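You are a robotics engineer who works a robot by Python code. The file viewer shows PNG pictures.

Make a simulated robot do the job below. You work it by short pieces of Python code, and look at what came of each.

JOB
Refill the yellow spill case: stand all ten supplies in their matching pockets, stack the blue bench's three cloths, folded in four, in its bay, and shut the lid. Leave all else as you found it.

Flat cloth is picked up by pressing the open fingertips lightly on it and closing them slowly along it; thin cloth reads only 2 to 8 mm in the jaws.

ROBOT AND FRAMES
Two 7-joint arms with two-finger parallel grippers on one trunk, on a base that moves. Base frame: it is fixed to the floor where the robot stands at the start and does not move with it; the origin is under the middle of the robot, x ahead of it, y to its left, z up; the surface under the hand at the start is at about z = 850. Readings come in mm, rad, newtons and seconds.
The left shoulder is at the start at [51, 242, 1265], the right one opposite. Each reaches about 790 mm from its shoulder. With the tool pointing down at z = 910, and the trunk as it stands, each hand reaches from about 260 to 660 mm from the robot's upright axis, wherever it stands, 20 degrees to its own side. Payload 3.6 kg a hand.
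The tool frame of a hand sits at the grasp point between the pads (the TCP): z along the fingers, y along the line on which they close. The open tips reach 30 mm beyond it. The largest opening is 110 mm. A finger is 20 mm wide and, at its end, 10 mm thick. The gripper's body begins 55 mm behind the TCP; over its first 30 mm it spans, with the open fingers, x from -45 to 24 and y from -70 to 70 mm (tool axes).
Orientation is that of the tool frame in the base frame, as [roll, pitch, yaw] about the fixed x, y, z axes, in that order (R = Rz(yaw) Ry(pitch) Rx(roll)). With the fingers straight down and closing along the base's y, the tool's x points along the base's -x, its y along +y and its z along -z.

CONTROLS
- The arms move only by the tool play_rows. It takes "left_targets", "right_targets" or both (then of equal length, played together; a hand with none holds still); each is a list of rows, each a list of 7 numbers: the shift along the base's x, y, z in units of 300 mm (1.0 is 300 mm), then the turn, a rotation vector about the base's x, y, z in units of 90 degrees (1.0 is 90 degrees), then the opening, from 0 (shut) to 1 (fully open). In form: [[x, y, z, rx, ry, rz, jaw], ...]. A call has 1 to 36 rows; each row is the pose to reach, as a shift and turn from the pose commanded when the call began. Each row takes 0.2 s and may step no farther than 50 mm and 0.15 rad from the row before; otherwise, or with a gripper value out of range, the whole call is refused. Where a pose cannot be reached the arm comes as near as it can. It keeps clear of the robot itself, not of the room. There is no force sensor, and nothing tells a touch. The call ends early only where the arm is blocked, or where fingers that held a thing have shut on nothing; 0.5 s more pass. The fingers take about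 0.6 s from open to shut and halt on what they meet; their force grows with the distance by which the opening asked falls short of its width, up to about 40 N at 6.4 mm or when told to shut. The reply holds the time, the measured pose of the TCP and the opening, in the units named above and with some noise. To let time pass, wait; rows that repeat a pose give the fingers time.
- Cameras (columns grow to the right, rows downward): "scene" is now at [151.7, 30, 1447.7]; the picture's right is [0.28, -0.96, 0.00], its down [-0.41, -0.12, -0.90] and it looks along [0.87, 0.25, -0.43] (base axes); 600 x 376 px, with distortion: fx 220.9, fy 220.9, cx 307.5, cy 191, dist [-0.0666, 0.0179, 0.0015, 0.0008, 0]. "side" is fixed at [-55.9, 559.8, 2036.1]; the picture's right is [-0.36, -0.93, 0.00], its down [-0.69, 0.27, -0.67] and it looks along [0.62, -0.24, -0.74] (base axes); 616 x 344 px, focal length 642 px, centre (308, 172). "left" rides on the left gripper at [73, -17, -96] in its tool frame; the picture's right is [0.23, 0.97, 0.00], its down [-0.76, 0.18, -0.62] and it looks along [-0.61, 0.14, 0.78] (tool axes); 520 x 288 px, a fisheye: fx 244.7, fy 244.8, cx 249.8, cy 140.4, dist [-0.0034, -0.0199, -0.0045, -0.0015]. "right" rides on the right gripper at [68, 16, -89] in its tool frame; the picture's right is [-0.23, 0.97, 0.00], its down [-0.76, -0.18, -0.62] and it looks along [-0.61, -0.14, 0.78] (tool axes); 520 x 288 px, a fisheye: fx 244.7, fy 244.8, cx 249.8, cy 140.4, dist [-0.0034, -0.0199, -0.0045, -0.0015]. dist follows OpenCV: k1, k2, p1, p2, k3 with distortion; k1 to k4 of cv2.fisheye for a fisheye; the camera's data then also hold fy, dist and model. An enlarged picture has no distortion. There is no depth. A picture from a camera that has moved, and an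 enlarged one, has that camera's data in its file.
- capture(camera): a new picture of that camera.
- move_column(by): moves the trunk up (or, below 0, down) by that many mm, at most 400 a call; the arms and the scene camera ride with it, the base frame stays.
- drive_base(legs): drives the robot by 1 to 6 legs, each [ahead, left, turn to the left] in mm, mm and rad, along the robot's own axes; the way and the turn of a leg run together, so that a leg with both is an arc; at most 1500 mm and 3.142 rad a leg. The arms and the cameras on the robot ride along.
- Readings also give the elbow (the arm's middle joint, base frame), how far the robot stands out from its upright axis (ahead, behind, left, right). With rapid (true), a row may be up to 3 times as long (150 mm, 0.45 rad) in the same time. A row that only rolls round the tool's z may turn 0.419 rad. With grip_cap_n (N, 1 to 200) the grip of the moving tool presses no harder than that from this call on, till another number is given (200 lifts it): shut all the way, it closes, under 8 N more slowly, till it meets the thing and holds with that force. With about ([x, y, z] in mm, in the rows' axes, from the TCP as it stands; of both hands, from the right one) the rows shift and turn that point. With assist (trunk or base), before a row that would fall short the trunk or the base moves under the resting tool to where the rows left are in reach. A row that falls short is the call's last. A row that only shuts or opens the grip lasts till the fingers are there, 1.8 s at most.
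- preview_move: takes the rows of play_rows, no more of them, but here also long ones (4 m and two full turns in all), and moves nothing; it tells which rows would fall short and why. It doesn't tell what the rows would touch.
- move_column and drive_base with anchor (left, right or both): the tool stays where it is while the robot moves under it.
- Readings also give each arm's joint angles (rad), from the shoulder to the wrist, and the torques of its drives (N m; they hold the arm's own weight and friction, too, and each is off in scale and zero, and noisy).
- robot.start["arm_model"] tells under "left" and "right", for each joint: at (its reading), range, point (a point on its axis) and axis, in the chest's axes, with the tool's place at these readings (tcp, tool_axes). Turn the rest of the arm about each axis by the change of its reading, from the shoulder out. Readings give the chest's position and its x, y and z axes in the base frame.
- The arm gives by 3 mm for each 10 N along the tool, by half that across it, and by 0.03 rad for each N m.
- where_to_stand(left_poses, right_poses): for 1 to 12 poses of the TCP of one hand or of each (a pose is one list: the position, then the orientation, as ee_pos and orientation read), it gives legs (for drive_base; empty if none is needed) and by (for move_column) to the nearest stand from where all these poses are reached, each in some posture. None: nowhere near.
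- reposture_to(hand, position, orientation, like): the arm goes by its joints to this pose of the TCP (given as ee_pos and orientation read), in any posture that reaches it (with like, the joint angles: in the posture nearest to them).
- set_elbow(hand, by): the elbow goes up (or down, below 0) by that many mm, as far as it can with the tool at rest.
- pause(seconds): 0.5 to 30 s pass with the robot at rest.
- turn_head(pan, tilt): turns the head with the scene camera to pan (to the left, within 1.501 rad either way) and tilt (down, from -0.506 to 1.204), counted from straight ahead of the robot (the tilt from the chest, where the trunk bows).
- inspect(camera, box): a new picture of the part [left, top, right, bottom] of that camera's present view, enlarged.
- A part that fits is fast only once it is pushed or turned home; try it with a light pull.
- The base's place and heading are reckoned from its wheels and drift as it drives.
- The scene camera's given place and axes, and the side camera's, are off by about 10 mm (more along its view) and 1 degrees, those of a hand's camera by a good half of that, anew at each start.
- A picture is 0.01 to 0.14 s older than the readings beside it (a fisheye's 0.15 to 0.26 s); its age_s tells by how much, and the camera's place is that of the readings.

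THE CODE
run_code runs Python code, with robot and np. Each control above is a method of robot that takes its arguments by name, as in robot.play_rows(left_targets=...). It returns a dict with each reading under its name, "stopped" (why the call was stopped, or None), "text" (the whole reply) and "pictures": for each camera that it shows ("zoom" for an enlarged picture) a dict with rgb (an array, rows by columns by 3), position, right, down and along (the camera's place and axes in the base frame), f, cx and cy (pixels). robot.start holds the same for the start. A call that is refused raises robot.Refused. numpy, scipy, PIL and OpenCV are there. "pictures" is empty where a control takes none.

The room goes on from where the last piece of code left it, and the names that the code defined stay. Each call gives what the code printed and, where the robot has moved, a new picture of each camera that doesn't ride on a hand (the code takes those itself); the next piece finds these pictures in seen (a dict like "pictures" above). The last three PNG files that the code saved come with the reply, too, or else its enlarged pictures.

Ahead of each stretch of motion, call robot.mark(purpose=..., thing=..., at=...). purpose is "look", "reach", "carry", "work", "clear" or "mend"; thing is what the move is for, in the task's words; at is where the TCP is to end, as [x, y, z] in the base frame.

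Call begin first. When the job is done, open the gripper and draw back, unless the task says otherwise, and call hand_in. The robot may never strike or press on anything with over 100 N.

Request:
begin()

```text
The code runs in /workdir/runs/start0.
clock: 0.0
left_ee_pos: [313.6, 473.9, 1163.6]
left_orientation: [-3.133, 0.005, 3.142]
left_gripper_width: 109.8
left_joint angles: [0.367, 2.131, -0.387, 2.051, 2.485, -1.52, 0.667]
left_joint torques: [4.2, 15.75, 4.56, -1.63, 0.19, 0.04, -0.12]
left_elbow: [33.0, 512.1, 1423.0]
right_ee_pos: [407.9, 61.3, 1180.3]
right_orientation: [-3.136, 0.005, -3.136]
right_gripper_width: 109.8
right_joint angles: [2.07, 0.021, -1.716, 1.499, -1.709, 1.782, -2.272]
right_joint torques: [14.3, 1.54, 6.15, -2.01, -0.06, 0.13, -0.04]
right_elbow: [339.1, -218.9, 1386.1]
trunk travel left (down, up): [-380.0, 383.0]
robot x, y, heading: [-0.7, -1.3, 0.002]
stands out: [470.0, 270.0, 580.0, 300.0]
chest position: [31.4, 0.4, 1266.3]
chest axes: [[0.9963, 0.0, -0.0859], [0.0, 1.0, -0.0002], [0.0859, 0.0002, 0.9963]]
head pan, tilt: [0.284, 0.442]
at 0 s; pictures: scene, side
```

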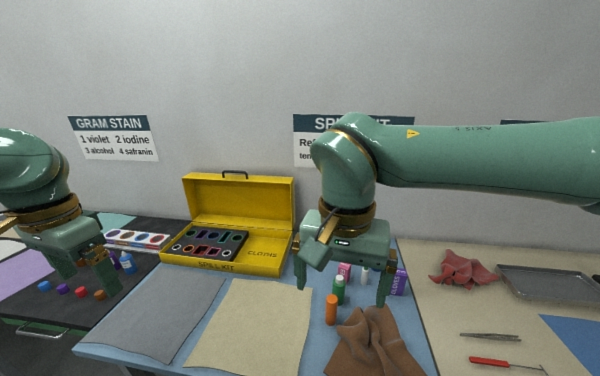

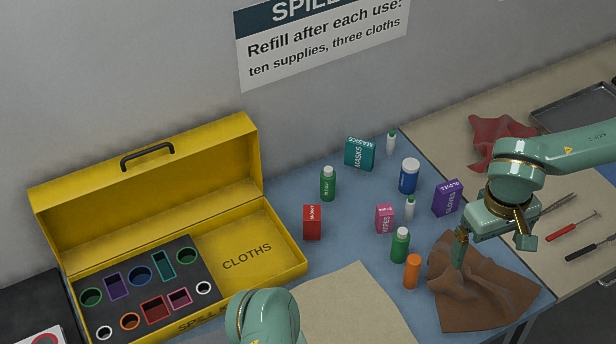

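```python
import json
print(robot.start.keys())
print(robot.start['arm_model'])
for k,v in robot.start['pictures'].items():
    print(k,{a:b for a,b in v.items() if a!='rgb'})
r=robot.inspect(camera='side',box=[20,110,320,344])
r=robot.inspect(camera='side',box=[280,110,480,310])
r=robot.inspect(camera='scene',box=[60,160,440,376])
print(r['pictures'].keys(), {a:b for a,b in r['pictures']['zoom'].items() if a!='rgb'}, r['pictures']['zoom']['rgb'].shape)
```

```text
dict_keys(['stopped', 'text', 'clock', 'left_ee_pos', 'left_orientation', 'left_gripper_width', 'left_joint angles', 'left_joint torques', 'left_elbow', 'right_ee_pos', 'right_orientation', 'right_gripper_width', 'right_joint angles', 'right_joint torques', 'right_elbow', 'trunk travel left (down, up)', 'robot x, y, heading', 'stands out', 'chest position', 'chest axes', 'head pan, tilt', 'pictures', 'arm_model'])
{'left': {'at': [0.36652, 2.13087, -0.38764, 2.05146, 2.48465, -1.52018, 0.66741], 'range': [[-1.15192, 2.96706], [-0.40143, 2.56563], [-2.56563, 2.56563], [0.03491, 2.51327], [-2.86234, 2.86234], [-2.86234, 2.86234], [-3.00197, 3.00197]], 'point': [[19.5, 173.4, 0.3], [19.5, 241.4, 0.3], [1.6, 320.7, 46.7], [-11.4, 511.6, 156.0], [85.0, 516.5, 150.9], [272.2, 474.6, 111.8], [277.3, 474.2, 57.0]], 'axis': [[0.0, -1.0, -0.0002], [0.9334, -0.0001, 0.3588], [0.1906, -0.8471, -0.4961], [-0.0714, 0.492, -0.8676], [-0.9563, 0.2136, 0.1998], [-0.5793, -0.6769, 0.4541], [-0.0915, 0.0074, 0.9958]], 'slides': [False, False, False, False, False, False, False], 'tcp': [289.6, 473.2, -77.4], 'tool_axes': [[-0.9958, -0.0008, -0.0915], [-0.0002, 1.0, -0.0075], [0.0915, -0.0074, -0.9958]]}, 'right': {'at': [2.06909, 0.02094, -1.71618, 1.49994, -1.70885, 1.78268, -2.27242], 'range': [[-1.15192, 2.96706], [-0.40143,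 2.56563], [-2.56563, 2.56563], [0.03491, 2.51327], [-2.86234, 2.86234], [-2.86234, 2.86234], [-3.00197, 3.00197]], 'point': [[19.5, -174.0, 0.2], [19.5, -242.0, 0.2], [101.7, -244.0, 44.9], [296.0, -219.7, 146.0], [335.1, -131.6, 152.5], [364.4, 61.4, 136.2], [369.4, 61.2, 81.4]], 'axis': [[0.0, -1.0, -0.0002], [0.4783, 0.0002, -0.8782], [0.878, -0.021, 0.4782], [-0.4706, 0.1447, 0.8704], [0.1494, 0.9853, -0.083], [-0.6151, 0.5536, -0.5615], [0.0921, -0.004, -0.9957]], 'slides': [False, False, False, False, False, False, False], 'tcp': [381.9, 60.6, -53.0], 'tool_axes': [[-0.9957, -0.0049, -0.0921], [-0.0045, 1.0, -0.0044], [0.0921, -0.004, -0.9957]]}}
scene {'position': array([ 151.7,   30. , 1447.7]), 'right': array([ 2.8e-01, -9.6e-01,  1.0e-04]), 'down': array([-0.4104, -0.1198, -0.904 ]), 'along': array([ 0.8678,  0.2531, -0.4276]), 'f': 220.9, 'cx': 307.5, 'cy': 191.0, 'fy': 220.9, 'dist': array([-0.0666,  0.0179,  0.0015,  0.0008,  0.    ]), 'model': 'radial', 'age_s': 0.024}
right {'position': array([ 339.9,   77. , 1269.2]), 'right': array([ 0.2219,  0.975 , -0.0036]), 'down': array([ 0.7582, -0.1704,  0.6293]), 'along': array([ 0.6131, -0.1424, -0.7771]), 'f': 244.7, 'cx': 249.8, 'cy': 140.4, 'fy': 244.8, 'dist': array([-0.0034, -0.0199, -0.0045, -0.0015]), 'model': 'fisheye', 'age_s': 0.227}
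left {'position': array([ 240.8,  458. , 1258.9]), 'right': array([-0.2284,  0.9735, -0.0099]), 'down': array([0.7575, 0.1841, 0.6263]), 'along': array([ 0.6117,  0.1355, -0.7795]), 'f': 244.7, 'cx': 249.8, 'cy': 140.4, 'fy': 244.8, 'dist': array([-0.0034, -0.0199, -0.0045, -0.0015]), 'model': 'fisheye', 'age_s': 0.194}
side {'position': array([ -55.9,  559.8, 2036.1]), 'right': array([-0.3645, -0.9312,  0.    ]), 'down': array([-0.6907,  0.2703, -0.6707]), 'along': array([ 0.6246, -0.2444, -0.7417]), 'f': 641.9, 'cx': 308.0, 'cy': 172.0, 'age_s': 0.038}
dict_keys(['zoom']) {'position': array([ 151.7,   30. , 1447.7]), 'right': array([ 2.8e-01, -9.6e-01,  1.0e-04]), 'down': array([-0.4104, -0.1198, -0.904 ]), 'along': array([ 0.8678,  0.2531, -0.4276]), 'f': 328.7, 'cx': 392.7, 'cy': 69.5, 'age_s': 0.024} (377, 600, 3)
at 0 s; pictures: 002_zoom.png, 003_zoom.png, 004_zoom.png
```

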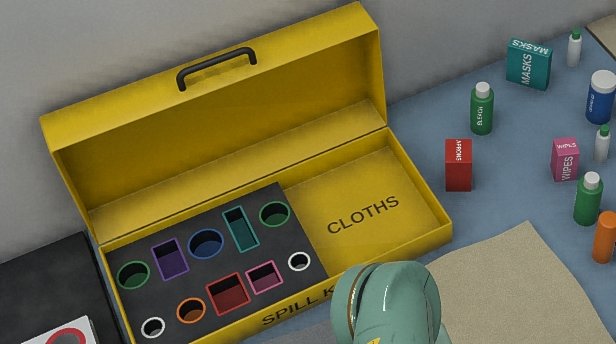

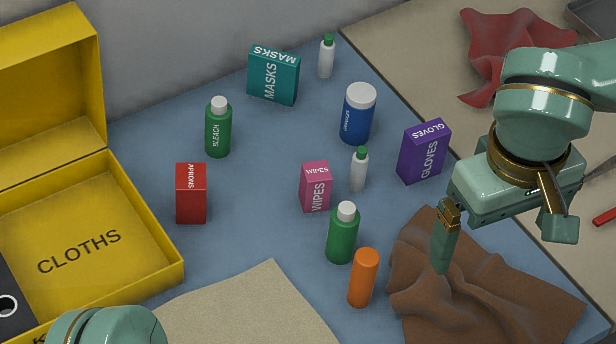

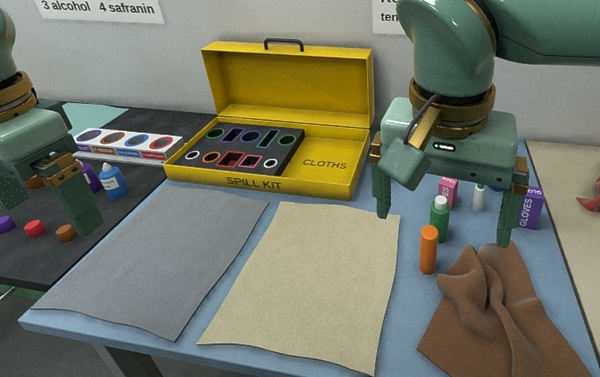

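```python
import cv2, os
from PIL import Image, ImageDraw
from scipy.spatial.transform import Rotation as Rot
np.set_printoptions(precision=1, suppress=True, linewidth=150)
def ray(p,u,v):
    f=p['f']; fy=p.get('fy',f)
    K=np.array([[f,0,p['cx']],[0,fy,p['cy']],[0,0,1.]])
    pt=np.array([[[u,v]]],float)
    if p.get('model')=='fisheye':
        x,y=cv2.fisheye.undistortPoints(pt,K,np.array(p['dist'],float))[0,0]
    elif p.get('model')=='radial':
        x,y=cv2.undistortPointsIter(pt,K,np.array(p['dist'],float),None,None,(3,100,1e-9))[0,0]
    else:
        x,y=(u-p['cx'])/f,(v-p['cy'])/fy
    d=np.array(p['right'])*x+np.array(p['down'])*y+np.array(p['along'])
    return np.array(p['position'],float), d/np.linalg.norm(d)
def onz(p,u,v,z):
    o,d=ray(p,u,v); return o+d*(z-o[2])/d[2]
def proj(p,P):
    P=np.atleast_2d(np.array(P,float))-np.array(p['position'])
    Q=np.stack([P@np.array(p['right']),P@np.array(p['down']),P@np.array(p['along'])],1)
    f=p['f']; fy=p.get('fy',f)
    K=np.array([[f,0,p['cx']],[0,fy,p['cy']],[0,0,1.]])
    if p.get('model')=='fisheye':
        uv=cv2.fisheye.projectPoints(Q[None],np.zeros(3),np.zeros(3),K,np.array(p['dist'],float))[0][0]
    elif p.get('model')=='radial':
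        uv=cv2.projectPoints(Q,np.zeros(3),np.zeros(3),K,np.array(p['dist'],float))[0][:,0]
    else:
        uv=np.stack([f*Q[:,0]/Q[:,2]+p['cx'],fy*Q[:,1]/Q[:,2]+p['cy']],1)
    return uv
def tri(obs):
    A=np.zeros((3,3)); b=np.zeros(3); rs=[ray(*o) for o in obs]
    for o,d in rs:
        M=np.eye(3)-np.outer(d,d); A+=M; b+=M@o
    X=np.linalg.solve(A,b)
    return X,[round(float(np.linalg.norm(np.cross(X-o,d))),1) for o,d in rs]
def save(p,name,s=2):
    a=p['rgb'] if isinstance(p,dict) else p
    im=Image.fromarray(np.asarray(a).astype(np.uint8))
    if s!=1: im=im.resize((int(im.width*s),int(im.height*s)),Image.LANCZOS)
    im.save(name)
def cap(c):
    r=robot.capture(camera=c); return r['pictures'][c]
def zoom(c,box):
    r=robot.inspect(camera=c,box=[float(b) for b in box]); return r['pictures']['zoom']
S0=robot.start['pictures']
save(S0['left'],'a.png');save(S0['right'],'b.png');save(S0['scene'],'c.png')
print(os.listdir('.'))
```

```text
['now.json', '.link', '.new', 'a.png', '.mark', 'c.png', '.shown', 'printed.txt', 'pics', 'b.png']
at 0 s; pictures: a.png, b.png, c.png
```

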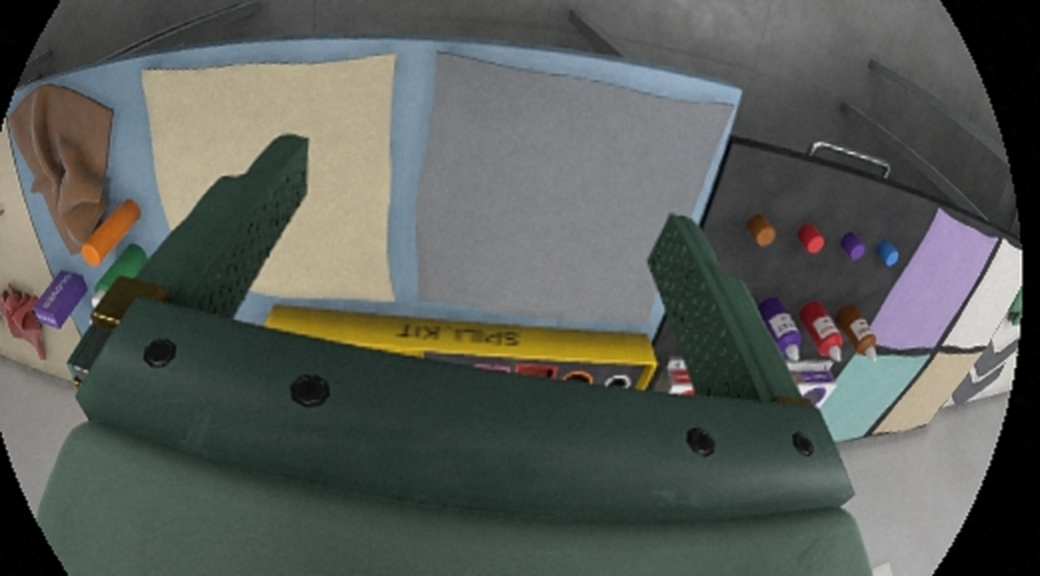

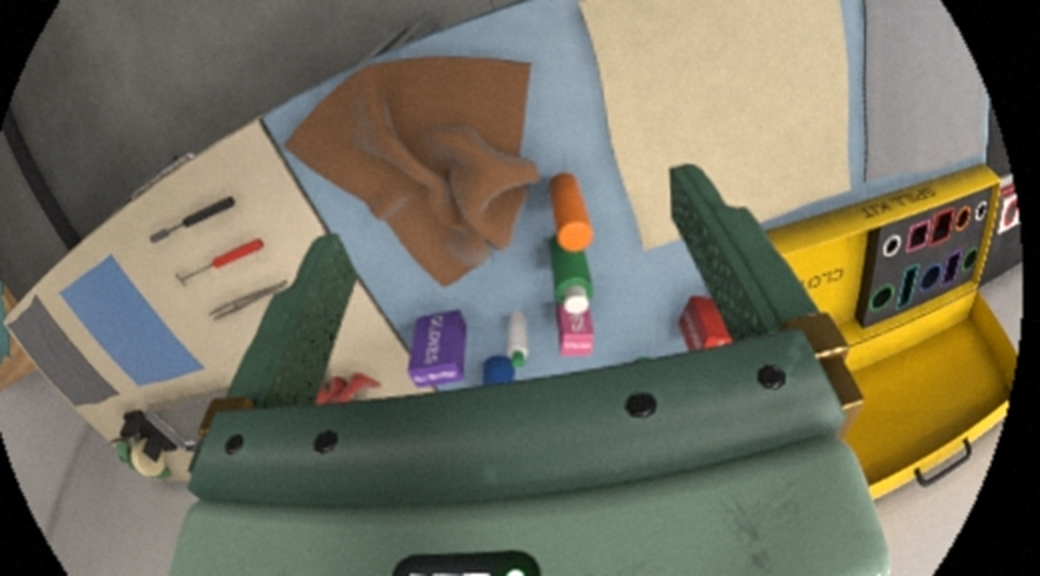

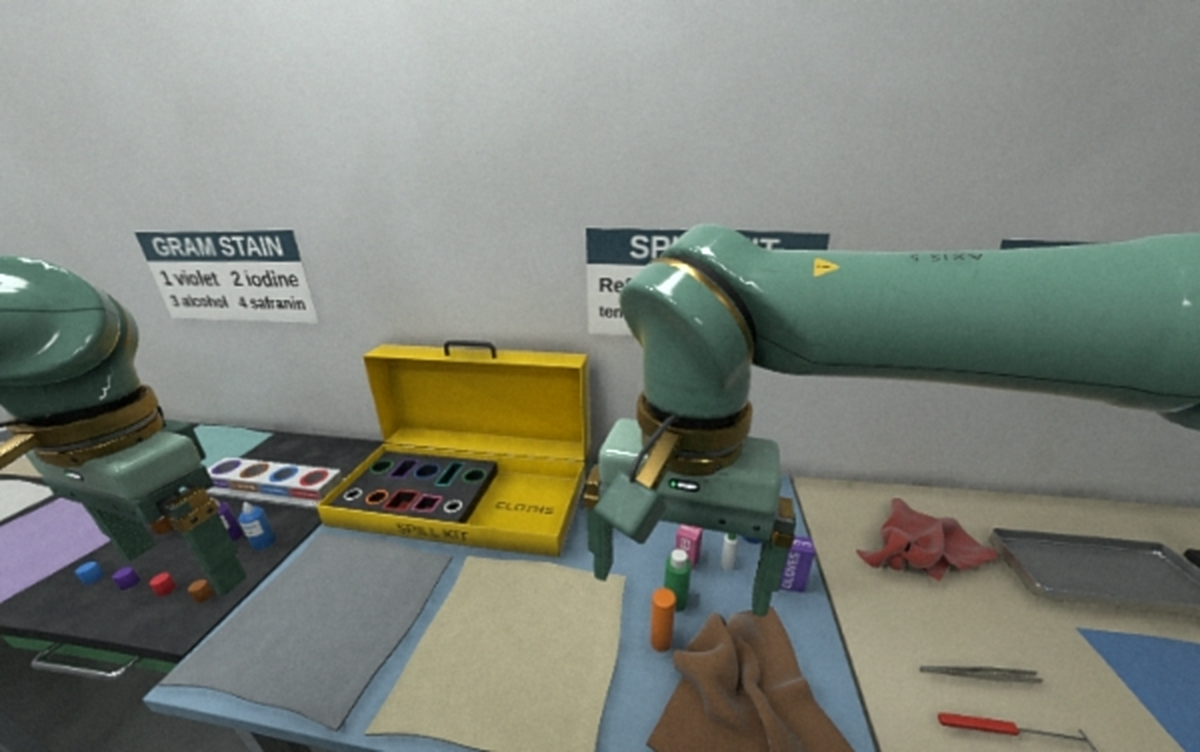

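```python
Z={}
Z['side_pock']=zoom('side',[60,225,230,344])
Z['scene_pock']=zoom('scene',[155,205,265,275])
Z['right_pock']=zoom('right',[410,75,520,175])
for k in Z: save(Z[k],k+'.png',2); print(k,Z[k]['rgb'].shape,Z[k]['f'])
```

```text
side_pock (344, 616, 3) 1855.6
scene_pock (377, 600, 3) 1139.6
right_pock (520, 520, 3) 121.3
at 0 s; pictures: side_pock.png, scene_pock.png, right_pock.png
```

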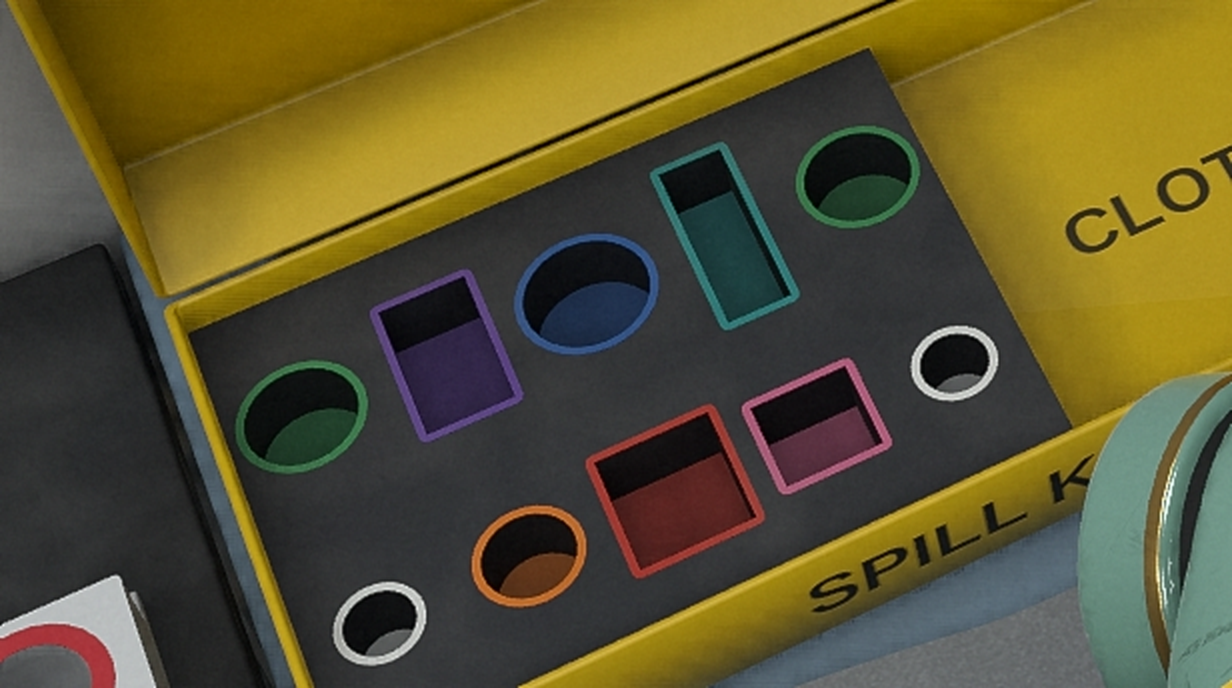

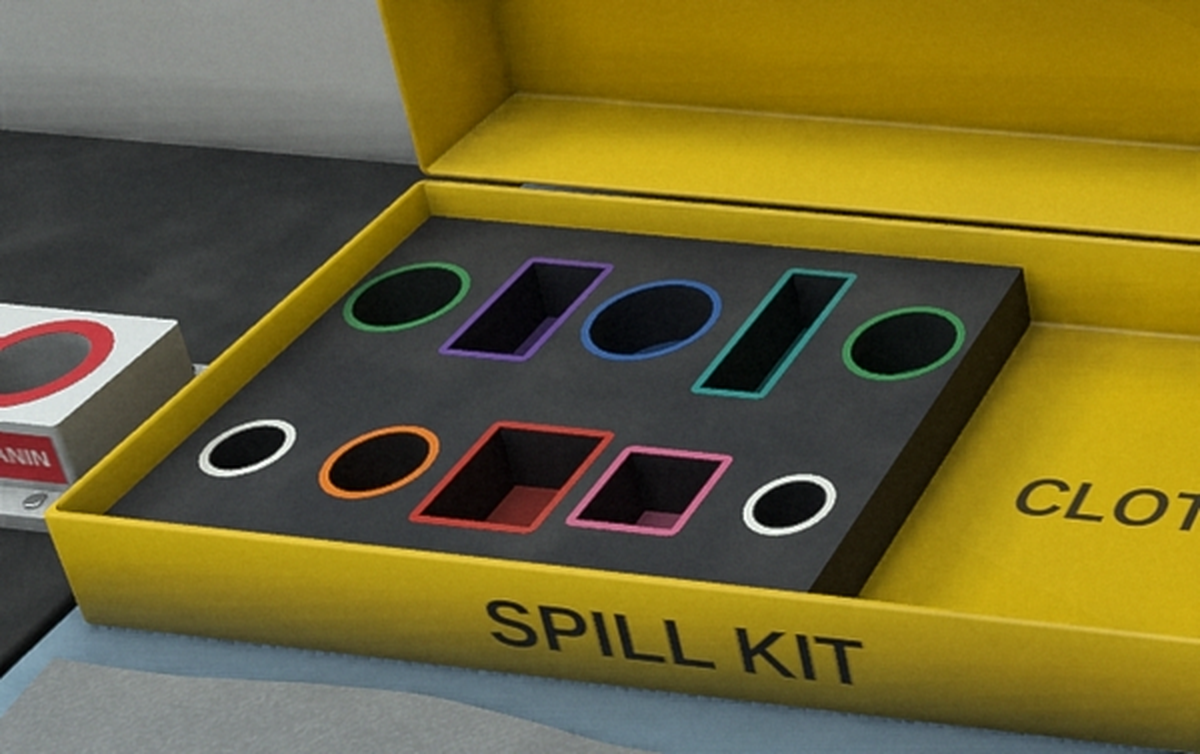

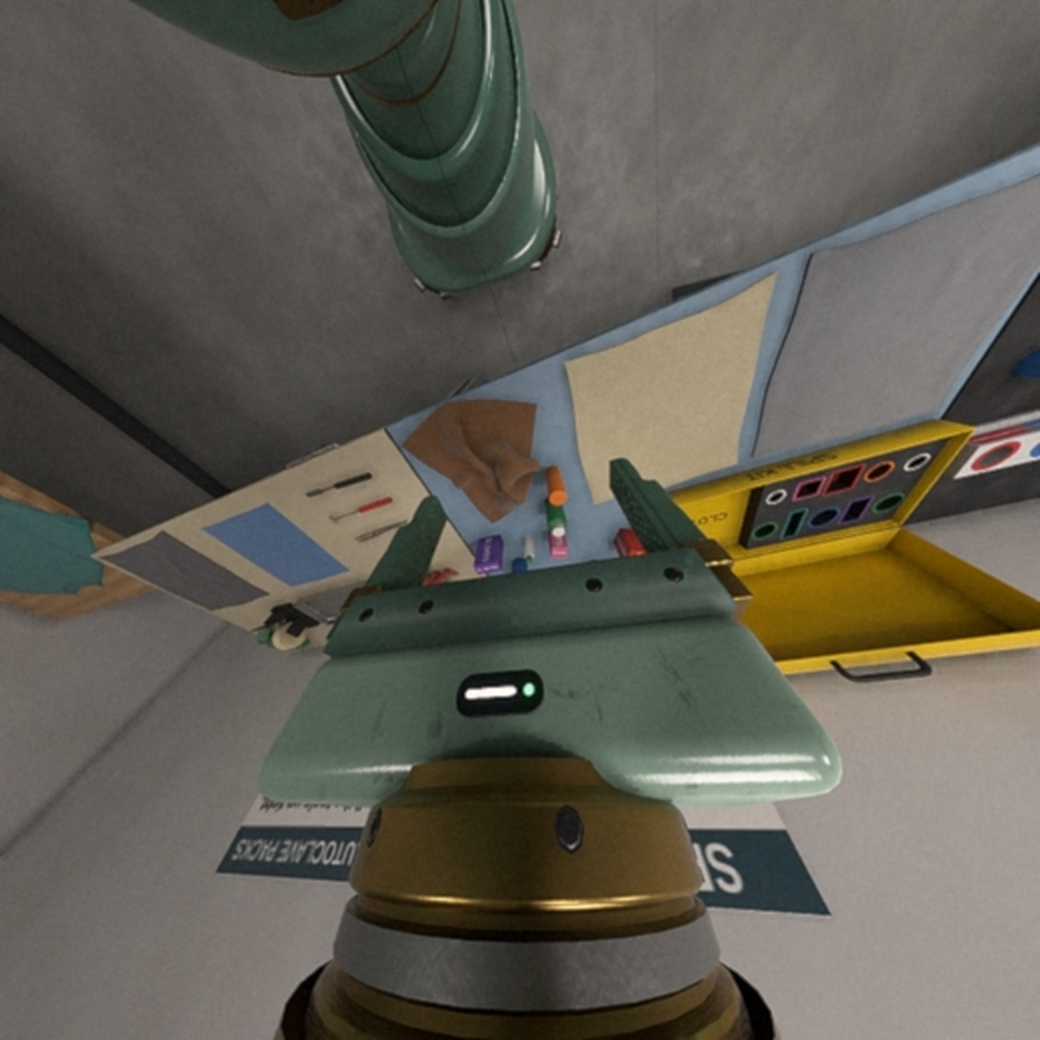

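```python
Z['side_sup1']=zoom('side',[290,120,430,205])
Z['side_sup2']=zoom('side',[350,170,490,295])
Z['side_sup3']=zoom('side',[290,160,400,250])
for k in ['side_sup1','side_sup2','side_sup3']: save(Z[k],k+'.png',2); print(k,Z[k]['rgb'].shape,Z[k]['f'])
```

```text
side_sup1 (344, 616, 3) 2597.9
side_sup2 (344, 616, 3) 1766.5
side_sup3 (344, 616, 3) 2453.5
at 0 s; pictures: side_sup1.png, side_sup2.png, side_sup3.png
```

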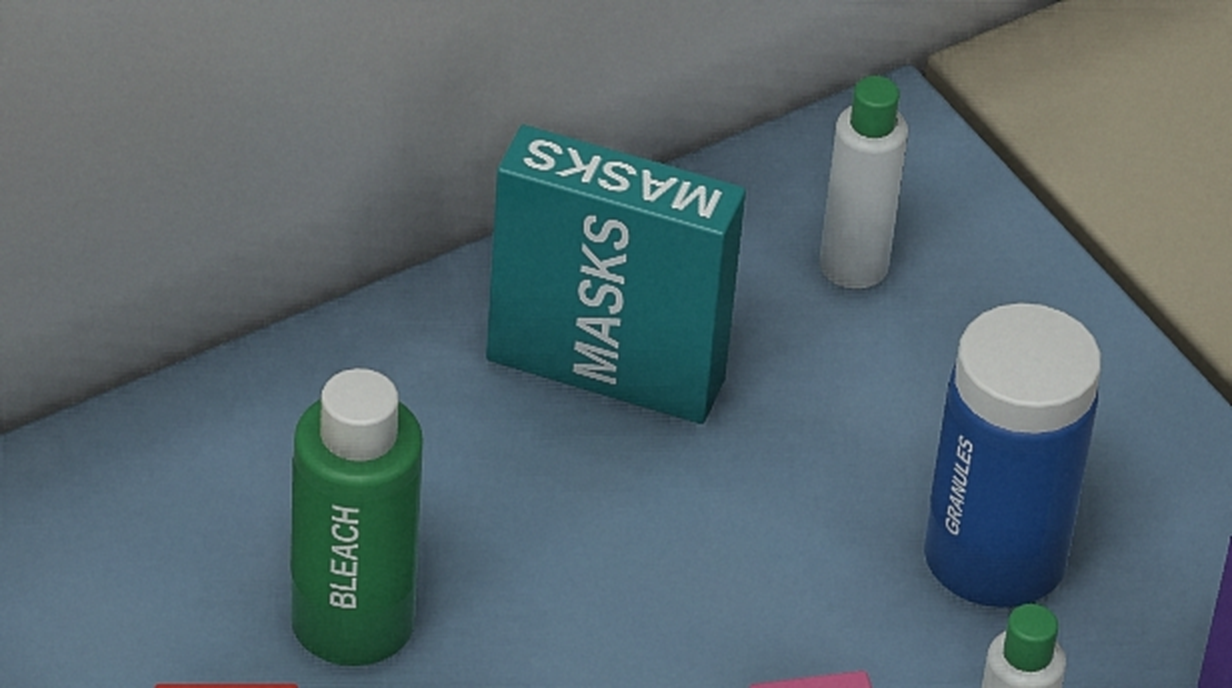

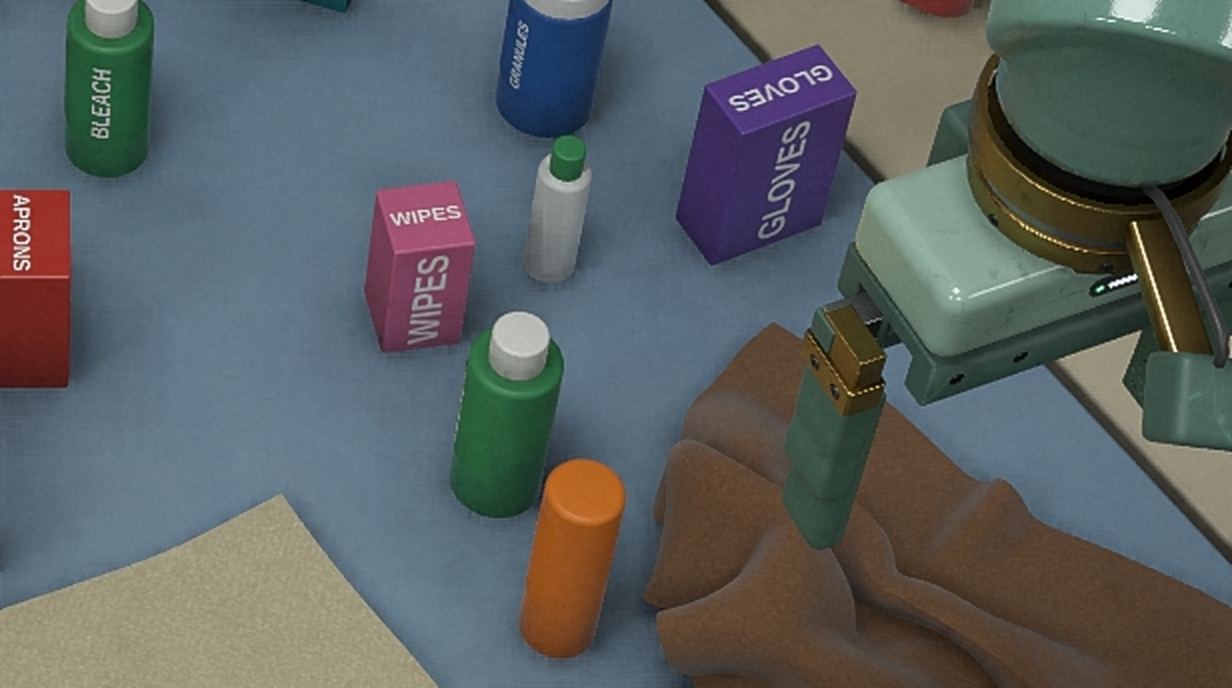

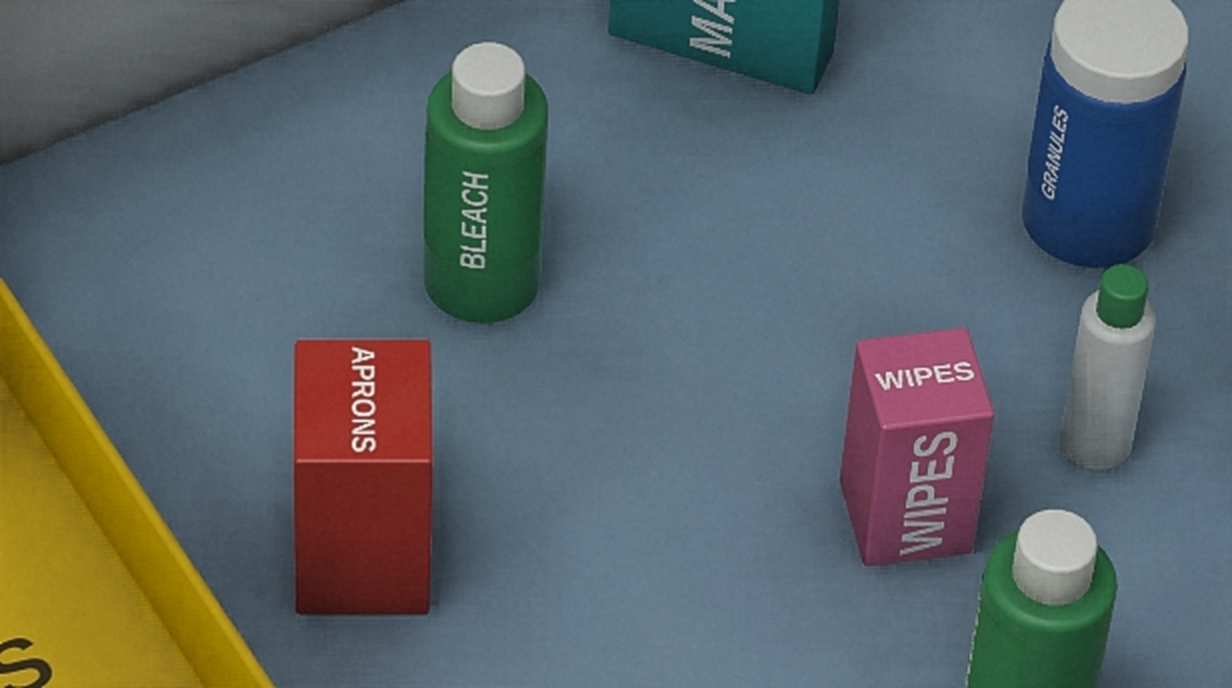

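```python
Z['scene_sup']=zoom('scene',[300,240,430,340])
Z['right_sup']=zoom('right',[190,80,380,200])
Z['scene_case']=zoom('scene',[150,160,310,290])
for k in ['scene_sup','right_sup','scene_case']: save(Z[k],k+'.png',2); print(k,Z[k]['rgb'].shape,Z[k]['f'])
```

```text
scene_sup (377, 600, 3) 786.4
right_sup (520, 520, 3) 603.8
scene_case (377, 600, 3) 615.5
at 0 s; pictures: scene_sup.png, right_sup.png, scene_case.png
```

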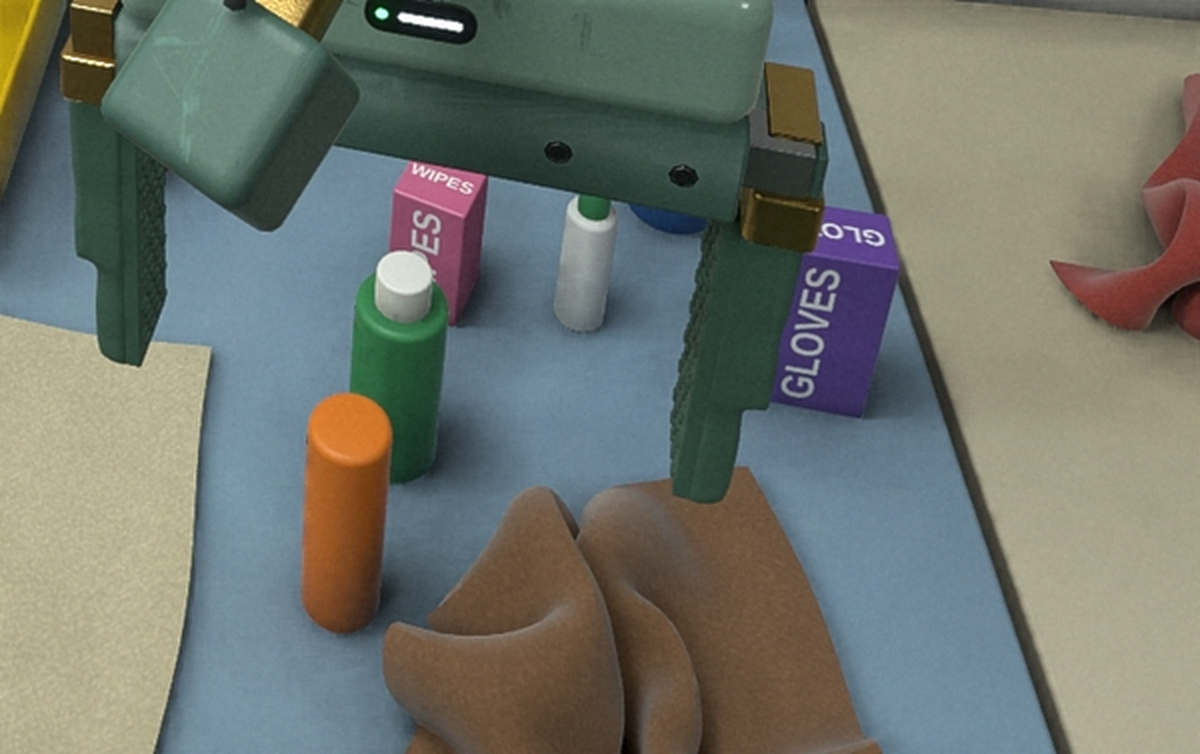

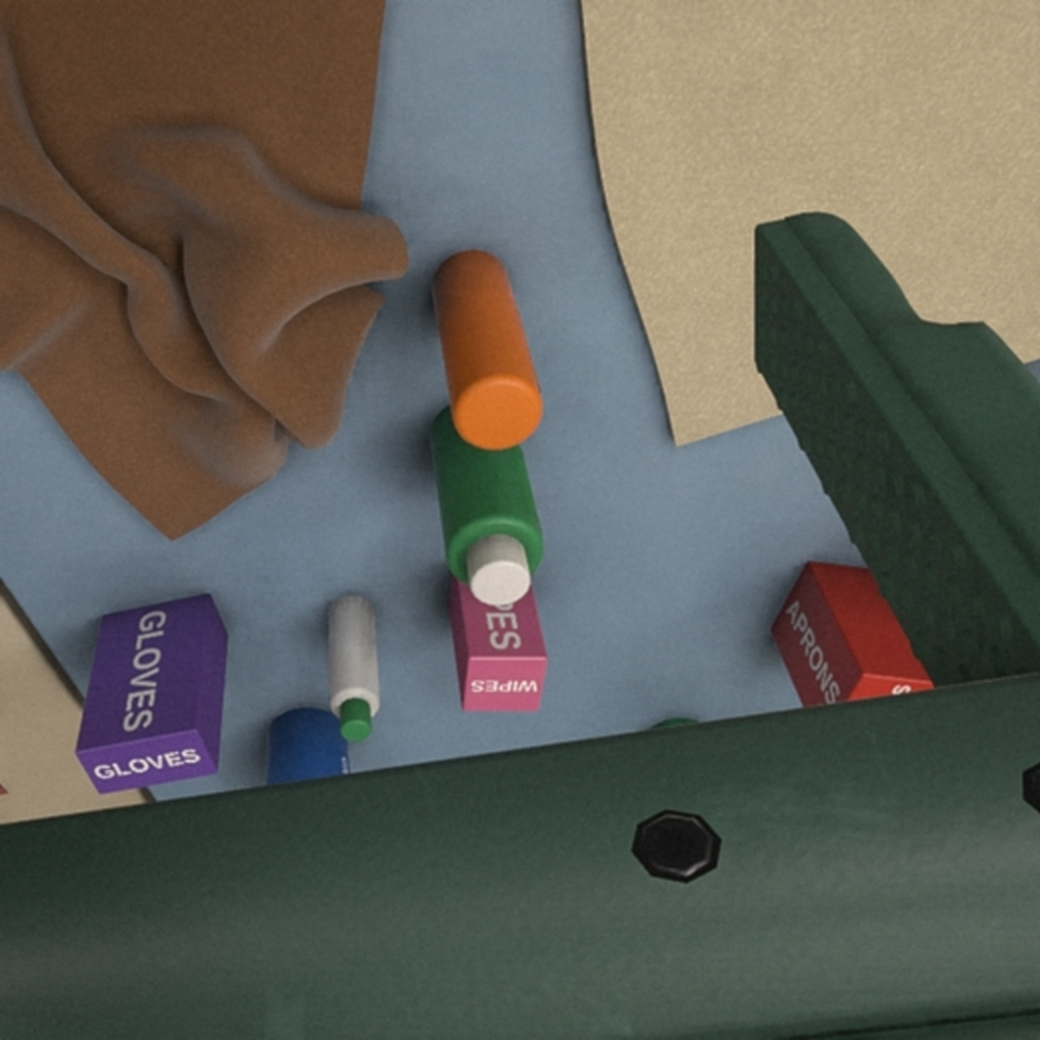

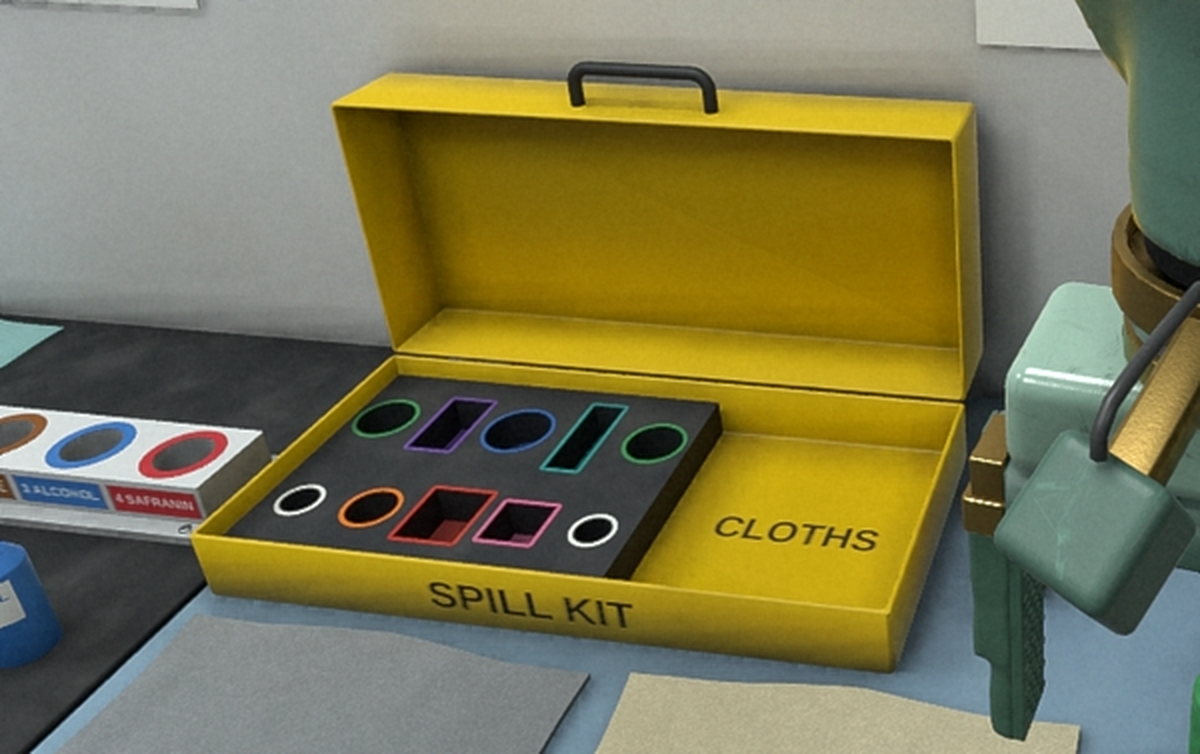

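```python
Z['scene_cl']=zoom('scene',[65,255,325,376])
Z['left_cl']=zoom('left',[60,15,380,200])
Z['side_case']=zoom('side',[150,105,330,300])
for k in ['scene_cl','left_cl','side_case']: save(Z[k],k+'.png',2); print(k,Z[k]['rgb'].shape,Z[k]['f'])
```

```text
scene_cl (377, 600, 3) 478.9
left_cl (520, 520, 3) 283.0
side_case (344, 616, 3) 1132.4
at 0 s; pictures: scene_cl.png, left_cl.png, side_case.png
```

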